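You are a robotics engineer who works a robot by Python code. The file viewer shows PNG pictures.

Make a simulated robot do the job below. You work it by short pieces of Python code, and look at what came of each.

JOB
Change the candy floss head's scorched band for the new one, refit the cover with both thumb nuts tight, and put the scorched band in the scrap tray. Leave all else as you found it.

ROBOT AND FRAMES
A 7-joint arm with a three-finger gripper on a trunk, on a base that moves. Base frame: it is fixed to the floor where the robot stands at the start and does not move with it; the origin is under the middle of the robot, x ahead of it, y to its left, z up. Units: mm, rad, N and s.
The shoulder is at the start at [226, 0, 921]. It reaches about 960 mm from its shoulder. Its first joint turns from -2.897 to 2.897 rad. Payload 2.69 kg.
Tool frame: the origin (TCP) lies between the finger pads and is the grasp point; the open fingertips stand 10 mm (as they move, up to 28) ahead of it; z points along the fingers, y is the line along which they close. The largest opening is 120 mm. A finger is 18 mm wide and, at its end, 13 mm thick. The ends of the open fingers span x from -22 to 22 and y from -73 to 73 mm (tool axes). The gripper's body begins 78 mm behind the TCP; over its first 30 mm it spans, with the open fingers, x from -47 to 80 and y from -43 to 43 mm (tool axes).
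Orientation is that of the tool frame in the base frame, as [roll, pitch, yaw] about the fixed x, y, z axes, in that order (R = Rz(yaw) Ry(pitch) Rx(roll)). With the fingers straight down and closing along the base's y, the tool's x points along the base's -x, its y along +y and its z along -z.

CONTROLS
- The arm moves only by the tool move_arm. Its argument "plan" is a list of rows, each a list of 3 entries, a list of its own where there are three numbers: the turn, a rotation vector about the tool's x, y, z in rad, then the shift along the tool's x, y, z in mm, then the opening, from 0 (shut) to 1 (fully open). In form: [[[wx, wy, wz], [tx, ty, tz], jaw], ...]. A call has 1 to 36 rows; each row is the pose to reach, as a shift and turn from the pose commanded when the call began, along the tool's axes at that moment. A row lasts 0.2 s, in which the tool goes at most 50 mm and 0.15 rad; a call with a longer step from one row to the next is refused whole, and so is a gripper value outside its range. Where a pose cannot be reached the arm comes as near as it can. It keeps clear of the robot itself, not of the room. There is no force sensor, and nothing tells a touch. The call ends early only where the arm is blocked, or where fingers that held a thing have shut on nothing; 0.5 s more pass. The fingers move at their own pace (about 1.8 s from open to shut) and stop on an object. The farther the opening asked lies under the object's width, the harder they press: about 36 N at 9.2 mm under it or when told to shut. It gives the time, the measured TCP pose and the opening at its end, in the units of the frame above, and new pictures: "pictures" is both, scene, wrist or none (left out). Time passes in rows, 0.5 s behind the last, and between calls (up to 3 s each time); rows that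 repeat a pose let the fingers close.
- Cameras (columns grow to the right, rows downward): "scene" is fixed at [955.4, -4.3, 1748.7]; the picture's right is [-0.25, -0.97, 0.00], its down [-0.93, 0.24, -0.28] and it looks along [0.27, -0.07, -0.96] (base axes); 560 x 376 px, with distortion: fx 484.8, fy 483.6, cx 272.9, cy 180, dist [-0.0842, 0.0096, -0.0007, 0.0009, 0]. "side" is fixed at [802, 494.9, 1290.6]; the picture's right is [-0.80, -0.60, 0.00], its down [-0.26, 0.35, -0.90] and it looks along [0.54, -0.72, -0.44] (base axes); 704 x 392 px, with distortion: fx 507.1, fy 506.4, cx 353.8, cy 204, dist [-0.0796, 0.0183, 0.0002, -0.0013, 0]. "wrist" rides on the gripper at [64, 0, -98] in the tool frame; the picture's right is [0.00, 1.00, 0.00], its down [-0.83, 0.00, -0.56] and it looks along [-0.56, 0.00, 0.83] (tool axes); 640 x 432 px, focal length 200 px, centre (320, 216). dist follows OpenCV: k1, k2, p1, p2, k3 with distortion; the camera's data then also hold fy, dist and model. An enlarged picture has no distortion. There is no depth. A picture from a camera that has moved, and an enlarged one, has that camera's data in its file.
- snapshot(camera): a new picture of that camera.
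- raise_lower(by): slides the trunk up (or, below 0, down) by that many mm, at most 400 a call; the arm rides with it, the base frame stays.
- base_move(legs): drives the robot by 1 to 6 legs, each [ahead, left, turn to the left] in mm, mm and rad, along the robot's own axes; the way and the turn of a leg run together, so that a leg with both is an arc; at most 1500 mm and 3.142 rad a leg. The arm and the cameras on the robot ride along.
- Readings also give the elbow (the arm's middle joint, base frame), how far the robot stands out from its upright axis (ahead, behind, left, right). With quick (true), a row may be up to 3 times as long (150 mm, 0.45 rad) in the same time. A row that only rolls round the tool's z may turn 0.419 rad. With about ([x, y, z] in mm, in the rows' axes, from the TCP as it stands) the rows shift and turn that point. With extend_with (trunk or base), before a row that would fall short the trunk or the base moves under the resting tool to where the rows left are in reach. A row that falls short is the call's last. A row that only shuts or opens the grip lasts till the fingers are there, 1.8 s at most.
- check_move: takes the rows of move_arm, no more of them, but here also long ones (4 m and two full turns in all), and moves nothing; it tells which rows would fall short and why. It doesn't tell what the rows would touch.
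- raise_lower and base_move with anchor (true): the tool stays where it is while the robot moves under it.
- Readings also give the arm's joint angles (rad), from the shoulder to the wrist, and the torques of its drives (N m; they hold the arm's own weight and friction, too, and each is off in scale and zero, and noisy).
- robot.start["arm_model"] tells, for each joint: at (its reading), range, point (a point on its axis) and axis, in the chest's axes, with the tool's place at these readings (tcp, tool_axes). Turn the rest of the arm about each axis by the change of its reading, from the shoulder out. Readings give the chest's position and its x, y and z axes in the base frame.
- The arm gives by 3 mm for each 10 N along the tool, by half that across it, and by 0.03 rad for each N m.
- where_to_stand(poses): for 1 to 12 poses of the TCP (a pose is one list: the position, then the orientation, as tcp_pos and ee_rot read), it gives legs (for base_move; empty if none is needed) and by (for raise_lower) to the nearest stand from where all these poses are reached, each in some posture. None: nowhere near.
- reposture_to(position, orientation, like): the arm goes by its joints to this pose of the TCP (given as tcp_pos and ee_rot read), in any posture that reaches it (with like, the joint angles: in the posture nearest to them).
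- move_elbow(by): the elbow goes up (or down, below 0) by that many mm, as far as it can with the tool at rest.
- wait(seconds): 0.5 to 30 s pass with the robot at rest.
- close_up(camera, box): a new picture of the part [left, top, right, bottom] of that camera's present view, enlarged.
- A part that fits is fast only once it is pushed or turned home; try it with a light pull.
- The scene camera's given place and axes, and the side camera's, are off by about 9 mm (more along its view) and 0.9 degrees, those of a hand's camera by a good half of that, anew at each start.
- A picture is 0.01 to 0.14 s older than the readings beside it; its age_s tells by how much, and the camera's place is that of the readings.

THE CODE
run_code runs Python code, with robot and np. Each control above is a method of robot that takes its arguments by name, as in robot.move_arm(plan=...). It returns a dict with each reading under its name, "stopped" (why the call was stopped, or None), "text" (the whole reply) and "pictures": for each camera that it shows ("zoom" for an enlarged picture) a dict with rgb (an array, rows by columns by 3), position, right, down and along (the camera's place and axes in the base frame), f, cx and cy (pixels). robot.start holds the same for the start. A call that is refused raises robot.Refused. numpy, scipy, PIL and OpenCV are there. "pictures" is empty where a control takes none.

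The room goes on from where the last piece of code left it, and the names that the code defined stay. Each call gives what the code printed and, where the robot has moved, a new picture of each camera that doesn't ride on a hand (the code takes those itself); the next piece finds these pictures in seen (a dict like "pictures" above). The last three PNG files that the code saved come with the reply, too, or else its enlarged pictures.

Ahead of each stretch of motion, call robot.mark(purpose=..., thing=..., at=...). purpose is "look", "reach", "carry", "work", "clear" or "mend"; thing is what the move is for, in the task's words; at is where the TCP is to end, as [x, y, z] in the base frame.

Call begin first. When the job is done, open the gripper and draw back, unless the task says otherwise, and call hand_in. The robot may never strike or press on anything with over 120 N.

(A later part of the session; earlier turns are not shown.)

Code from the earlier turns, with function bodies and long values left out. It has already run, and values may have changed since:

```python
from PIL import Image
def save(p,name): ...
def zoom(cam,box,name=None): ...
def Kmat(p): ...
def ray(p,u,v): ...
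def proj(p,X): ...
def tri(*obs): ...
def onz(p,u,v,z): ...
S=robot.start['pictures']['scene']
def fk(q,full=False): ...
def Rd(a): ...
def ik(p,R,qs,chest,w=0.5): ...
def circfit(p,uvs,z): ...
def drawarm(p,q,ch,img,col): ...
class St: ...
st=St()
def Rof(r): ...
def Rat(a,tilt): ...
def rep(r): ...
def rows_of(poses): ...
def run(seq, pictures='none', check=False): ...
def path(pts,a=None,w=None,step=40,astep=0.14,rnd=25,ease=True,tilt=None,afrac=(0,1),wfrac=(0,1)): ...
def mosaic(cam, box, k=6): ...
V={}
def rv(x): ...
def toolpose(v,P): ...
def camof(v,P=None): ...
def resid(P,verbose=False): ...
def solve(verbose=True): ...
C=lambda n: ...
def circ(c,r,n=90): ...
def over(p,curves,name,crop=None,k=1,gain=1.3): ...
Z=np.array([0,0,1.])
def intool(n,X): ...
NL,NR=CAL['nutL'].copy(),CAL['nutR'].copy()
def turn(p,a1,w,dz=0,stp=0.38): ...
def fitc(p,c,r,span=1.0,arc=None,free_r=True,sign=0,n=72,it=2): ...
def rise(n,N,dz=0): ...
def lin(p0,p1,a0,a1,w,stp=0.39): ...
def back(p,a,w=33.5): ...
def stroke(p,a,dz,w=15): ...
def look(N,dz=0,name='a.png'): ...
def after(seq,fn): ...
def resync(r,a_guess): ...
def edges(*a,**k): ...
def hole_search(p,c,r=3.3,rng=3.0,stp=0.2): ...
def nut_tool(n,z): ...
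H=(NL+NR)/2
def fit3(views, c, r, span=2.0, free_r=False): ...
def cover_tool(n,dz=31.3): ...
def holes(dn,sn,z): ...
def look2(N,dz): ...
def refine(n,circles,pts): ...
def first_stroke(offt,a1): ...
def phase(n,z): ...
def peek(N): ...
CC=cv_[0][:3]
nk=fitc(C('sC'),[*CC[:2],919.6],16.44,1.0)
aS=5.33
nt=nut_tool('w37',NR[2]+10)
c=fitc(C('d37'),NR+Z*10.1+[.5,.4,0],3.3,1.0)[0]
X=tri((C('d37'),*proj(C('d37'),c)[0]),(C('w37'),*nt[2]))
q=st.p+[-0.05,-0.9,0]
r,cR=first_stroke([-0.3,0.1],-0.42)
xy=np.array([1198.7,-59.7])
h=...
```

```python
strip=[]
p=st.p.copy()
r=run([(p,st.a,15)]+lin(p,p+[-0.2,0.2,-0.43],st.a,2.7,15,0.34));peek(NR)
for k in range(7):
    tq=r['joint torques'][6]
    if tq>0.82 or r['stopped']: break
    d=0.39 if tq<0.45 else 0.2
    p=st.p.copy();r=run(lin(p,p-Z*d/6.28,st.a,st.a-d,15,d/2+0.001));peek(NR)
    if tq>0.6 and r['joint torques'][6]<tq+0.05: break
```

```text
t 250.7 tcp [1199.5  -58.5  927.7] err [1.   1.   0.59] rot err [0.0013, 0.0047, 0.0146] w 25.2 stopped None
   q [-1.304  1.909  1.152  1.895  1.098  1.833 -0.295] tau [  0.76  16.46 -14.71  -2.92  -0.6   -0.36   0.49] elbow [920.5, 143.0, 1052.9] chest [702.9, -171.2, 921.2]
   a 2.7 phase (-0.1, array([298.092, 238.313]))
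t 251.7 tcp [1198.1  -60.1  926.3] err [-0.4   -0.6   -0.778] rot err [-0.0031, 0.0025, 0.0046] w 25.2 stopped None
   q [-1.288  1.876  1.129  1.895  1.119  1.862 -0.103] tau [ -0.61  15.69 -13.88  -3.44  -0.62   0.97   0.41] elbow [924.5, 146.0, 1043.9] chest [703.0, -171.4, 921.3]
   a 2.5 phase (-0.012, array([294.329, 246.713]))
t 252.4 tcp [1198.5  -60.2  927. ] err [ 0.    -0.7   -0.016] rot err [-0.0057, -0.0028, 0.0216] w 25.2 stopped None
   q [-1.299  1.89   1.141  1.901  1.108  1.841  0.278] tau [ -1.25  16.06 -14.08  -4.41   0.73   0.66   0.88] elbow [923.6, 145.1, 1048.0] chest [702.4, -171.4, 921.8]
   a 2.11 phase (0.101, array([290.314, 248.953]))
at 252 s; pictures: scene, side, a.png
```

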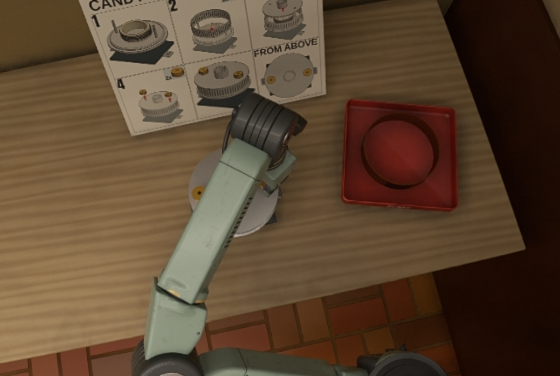

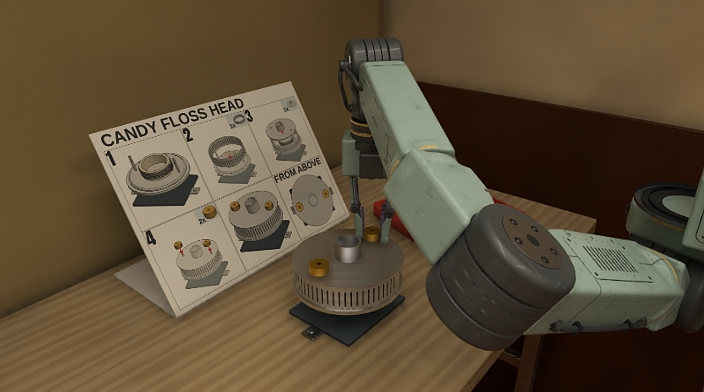

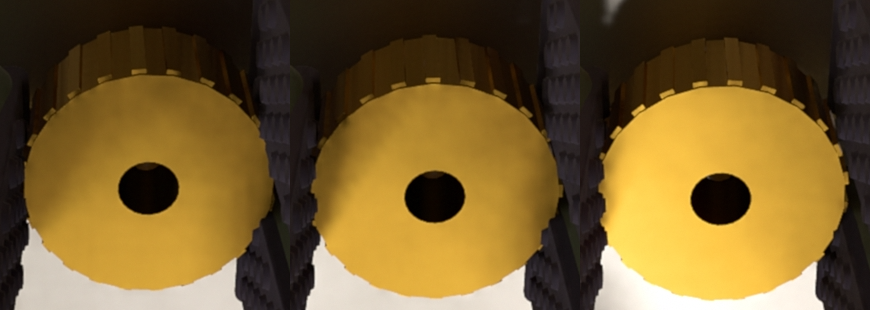

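```python
hs=[]
for i in range(3):
    V['dF']=mosaic('side',[333+i,202+i,413+i,260+i],6);V['dG']=mosaic('side',[278+i,234+i,358+i,292+i],6)
    print('R',rise('dF',NR,0.1),'L',rise('dG',NL,0))
print('start R',rise('z2',NR,0.1),'L',rise('z2',NL,0))
save(V['dF'],'a.png')
```

```text
R (array([-0.  , -0.  ,  0.13]), np.float64(3.314), 0.025, 71) L (array([-0.01, -0.  , -0.09]), np.float64(3.309), 0.014, 72)
R (array([0.01, 0.01, 0.08]), np.float64(3.332), 0.033, 71) L (array([ 0.  ,  0.  , -0.07]), np.float64(3.313), 0.018, 72)
R (array([0.01, 0.01, 0.14]), np.float64(3.321), 0.029, 72) L (array([ 0.  ,  0.  , -0.08]), np.float64(3.318), 0.023, 72)
start R (array([0.1 , 0.07, 0.26]), np.float64(3.377), 0.143, 47) L (array([0.08, 0.07, 0.22]), np.float64(3.235), 0.089, 69)
at 252 s; pictures: a.png
```

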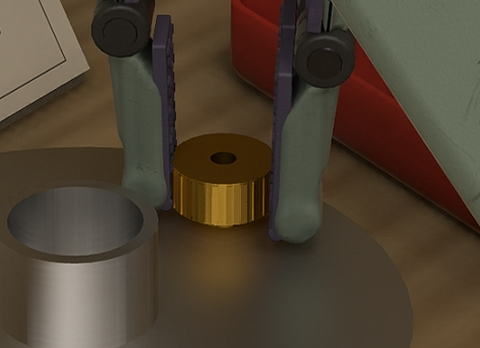

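```python
p=st.p.copy();a=st.a;end=np.array([1045,-110,1010.])
robot.mark(purpose='clear',thing='right thumb nut',at=end.tolist())
seq=after([(p,a,35),(p+Z*10,a,35),(p+Z*30,a,35)],lambda:path([p+Z*70,end],w=120,step=36,rnd=35,wfrac=(0.15,1)))
print(run(seq,check=True))
r=run(seq)
V['dH']=mosaic('side',[280,170,535,350],4);save(V['dH'],'a.png')
V['sH']=mosaic('scene',[175,90,470,245],4);save(V['sH'],'b.png')
V['dI']=mosaic('side',[285,215,410,325],6)
print('R',rise('dI',NR,0.1),'L',rise('dI',NL,0))
print(fit3([('dI',(-0.4,4.0)),('sH',(-1.7,2.0))],[*H[:2],895],81.7,1.5))
S2=robot.snapshot(camera='scene')['pictures']['scene']
Image.fromarray(np.clip(np.abs(S2['rgb'].astype(float)-S['rgb'])*3,0,255).astype(np.uint8)).save('c.png')
```

```text
every row is in reach
t 255.1 tcp [1044.4 -110.2 1008. ] err [-0.6 -0.2 -2. ] rot err [0.0068, -0.0002, 0.0006] w 119.6 stopped None
   q [-1.473  1.953  0.719  2.142  0.728  1.97   0.014] tau [-0.3  11.96 -9.35 -6.64 -0.27  0.07  0.21] elbow [856.3, 150.7, 1078.9] chest [702.4, -171.2, 920.2]
R (array([0.  , 0.  , 0.12]), np.float64(3.323), 0.029, 72) L (array([0.02, 0.02, 0.02]), np.float64(3.319), 0.025, 65)
(array([1199.778,   -0.095,  894.747,   -0.   ,    0.001,   81.7  ]), 140, 159)
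at 255 s; pictures: scene, side, a.png, b.png, c.png
```

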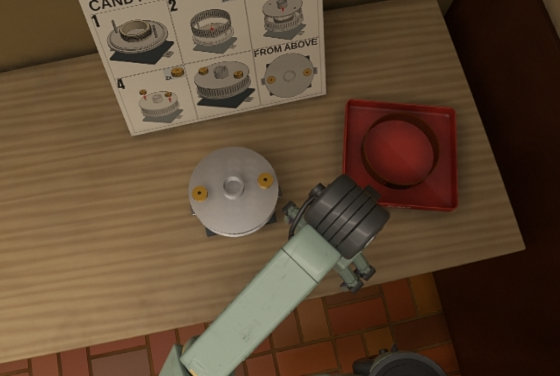

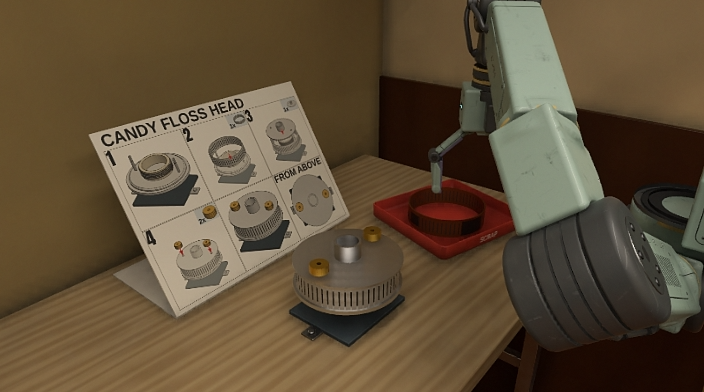

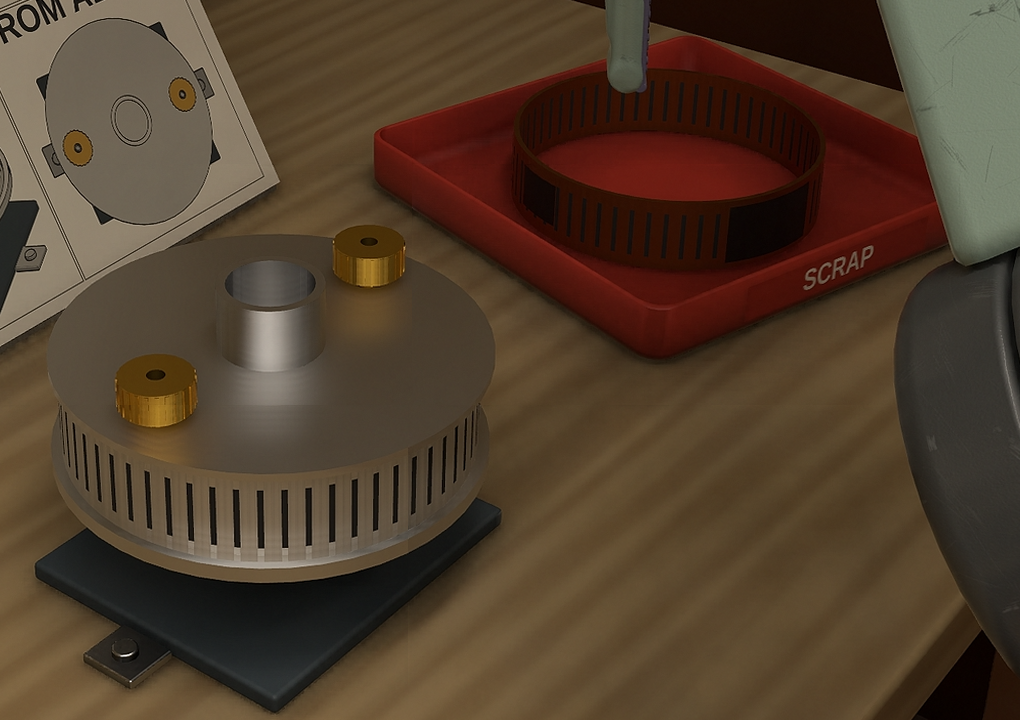

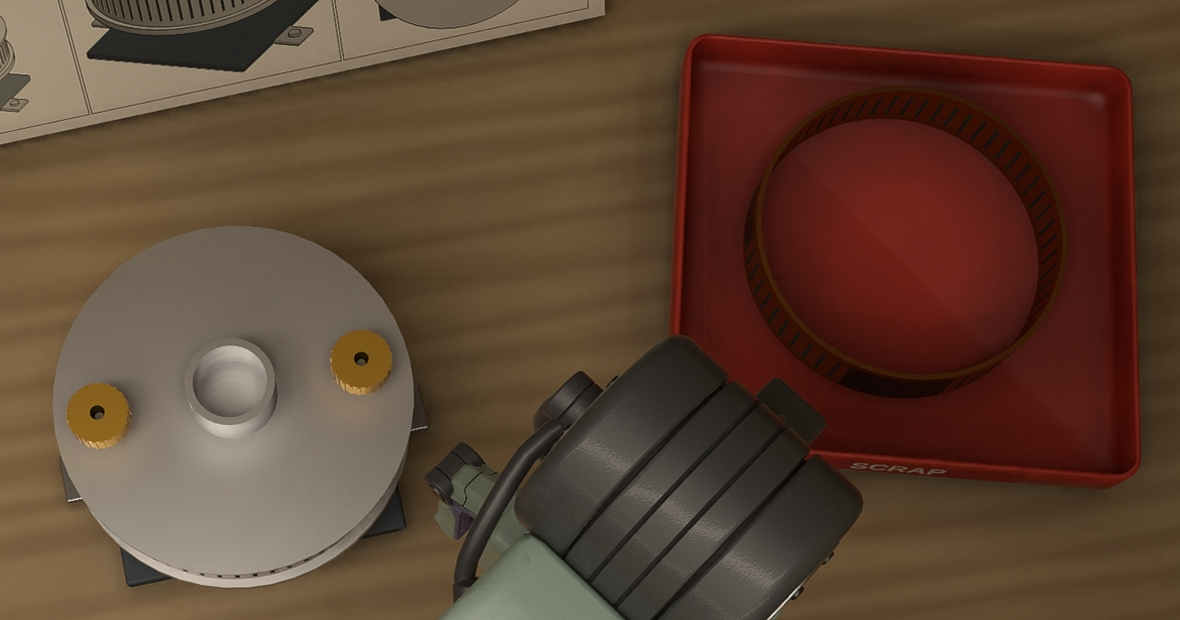

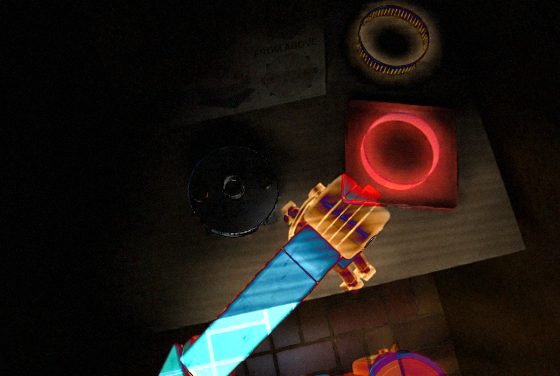

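```python
for i in range(3):
    V['dF']=mosaic('side',[333+i,202+i,413+i,260+i],6);V['dG']=mosaic('side',[278+i,234+i,358+i,292+i],6)
    print('R',rise('dF',NR,0.1),'L',rise('dG',NL,0))
Image.fromarray(np.hstack([V['dG']['rgb'],V['dF']['rgb']])).save('a.png')
```

```text
R (array([-0.01, -0.01,  0.12]), np.float64(3.321), 0.02, 71) L (array([-0.01, -0.01, -0.09]), np.float64(3.308), 0.016, 72)
R (array([0.01, 0.  , 0.08]), np.float64(3.34), 0.033, 72) L (array([ 0.  ,  0.  , -0.07]), np.float64(3.313), 0.022, 72)
R (array([0.01, 0.01, 0.13]), np.float64(3.329), 0.023, 72) L (array([ 0.  ,  0.  , -0.08]), np.float64(3.318), 0.023, 72)
at 255 s; pictures: a.png
```

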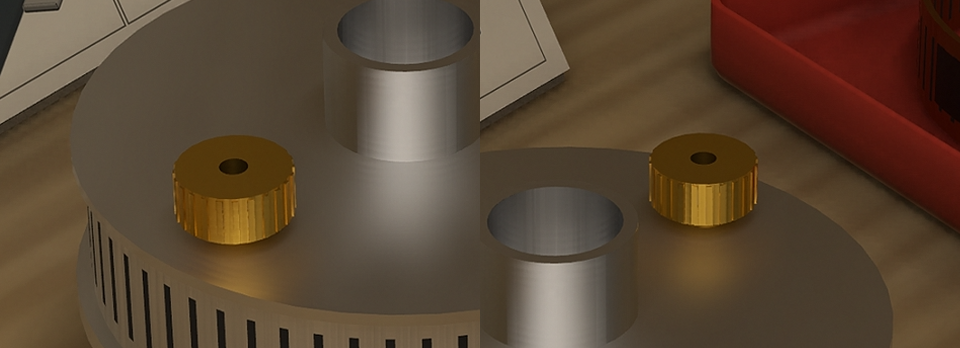

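Request:
hand_in()

```text
Handed in.
```

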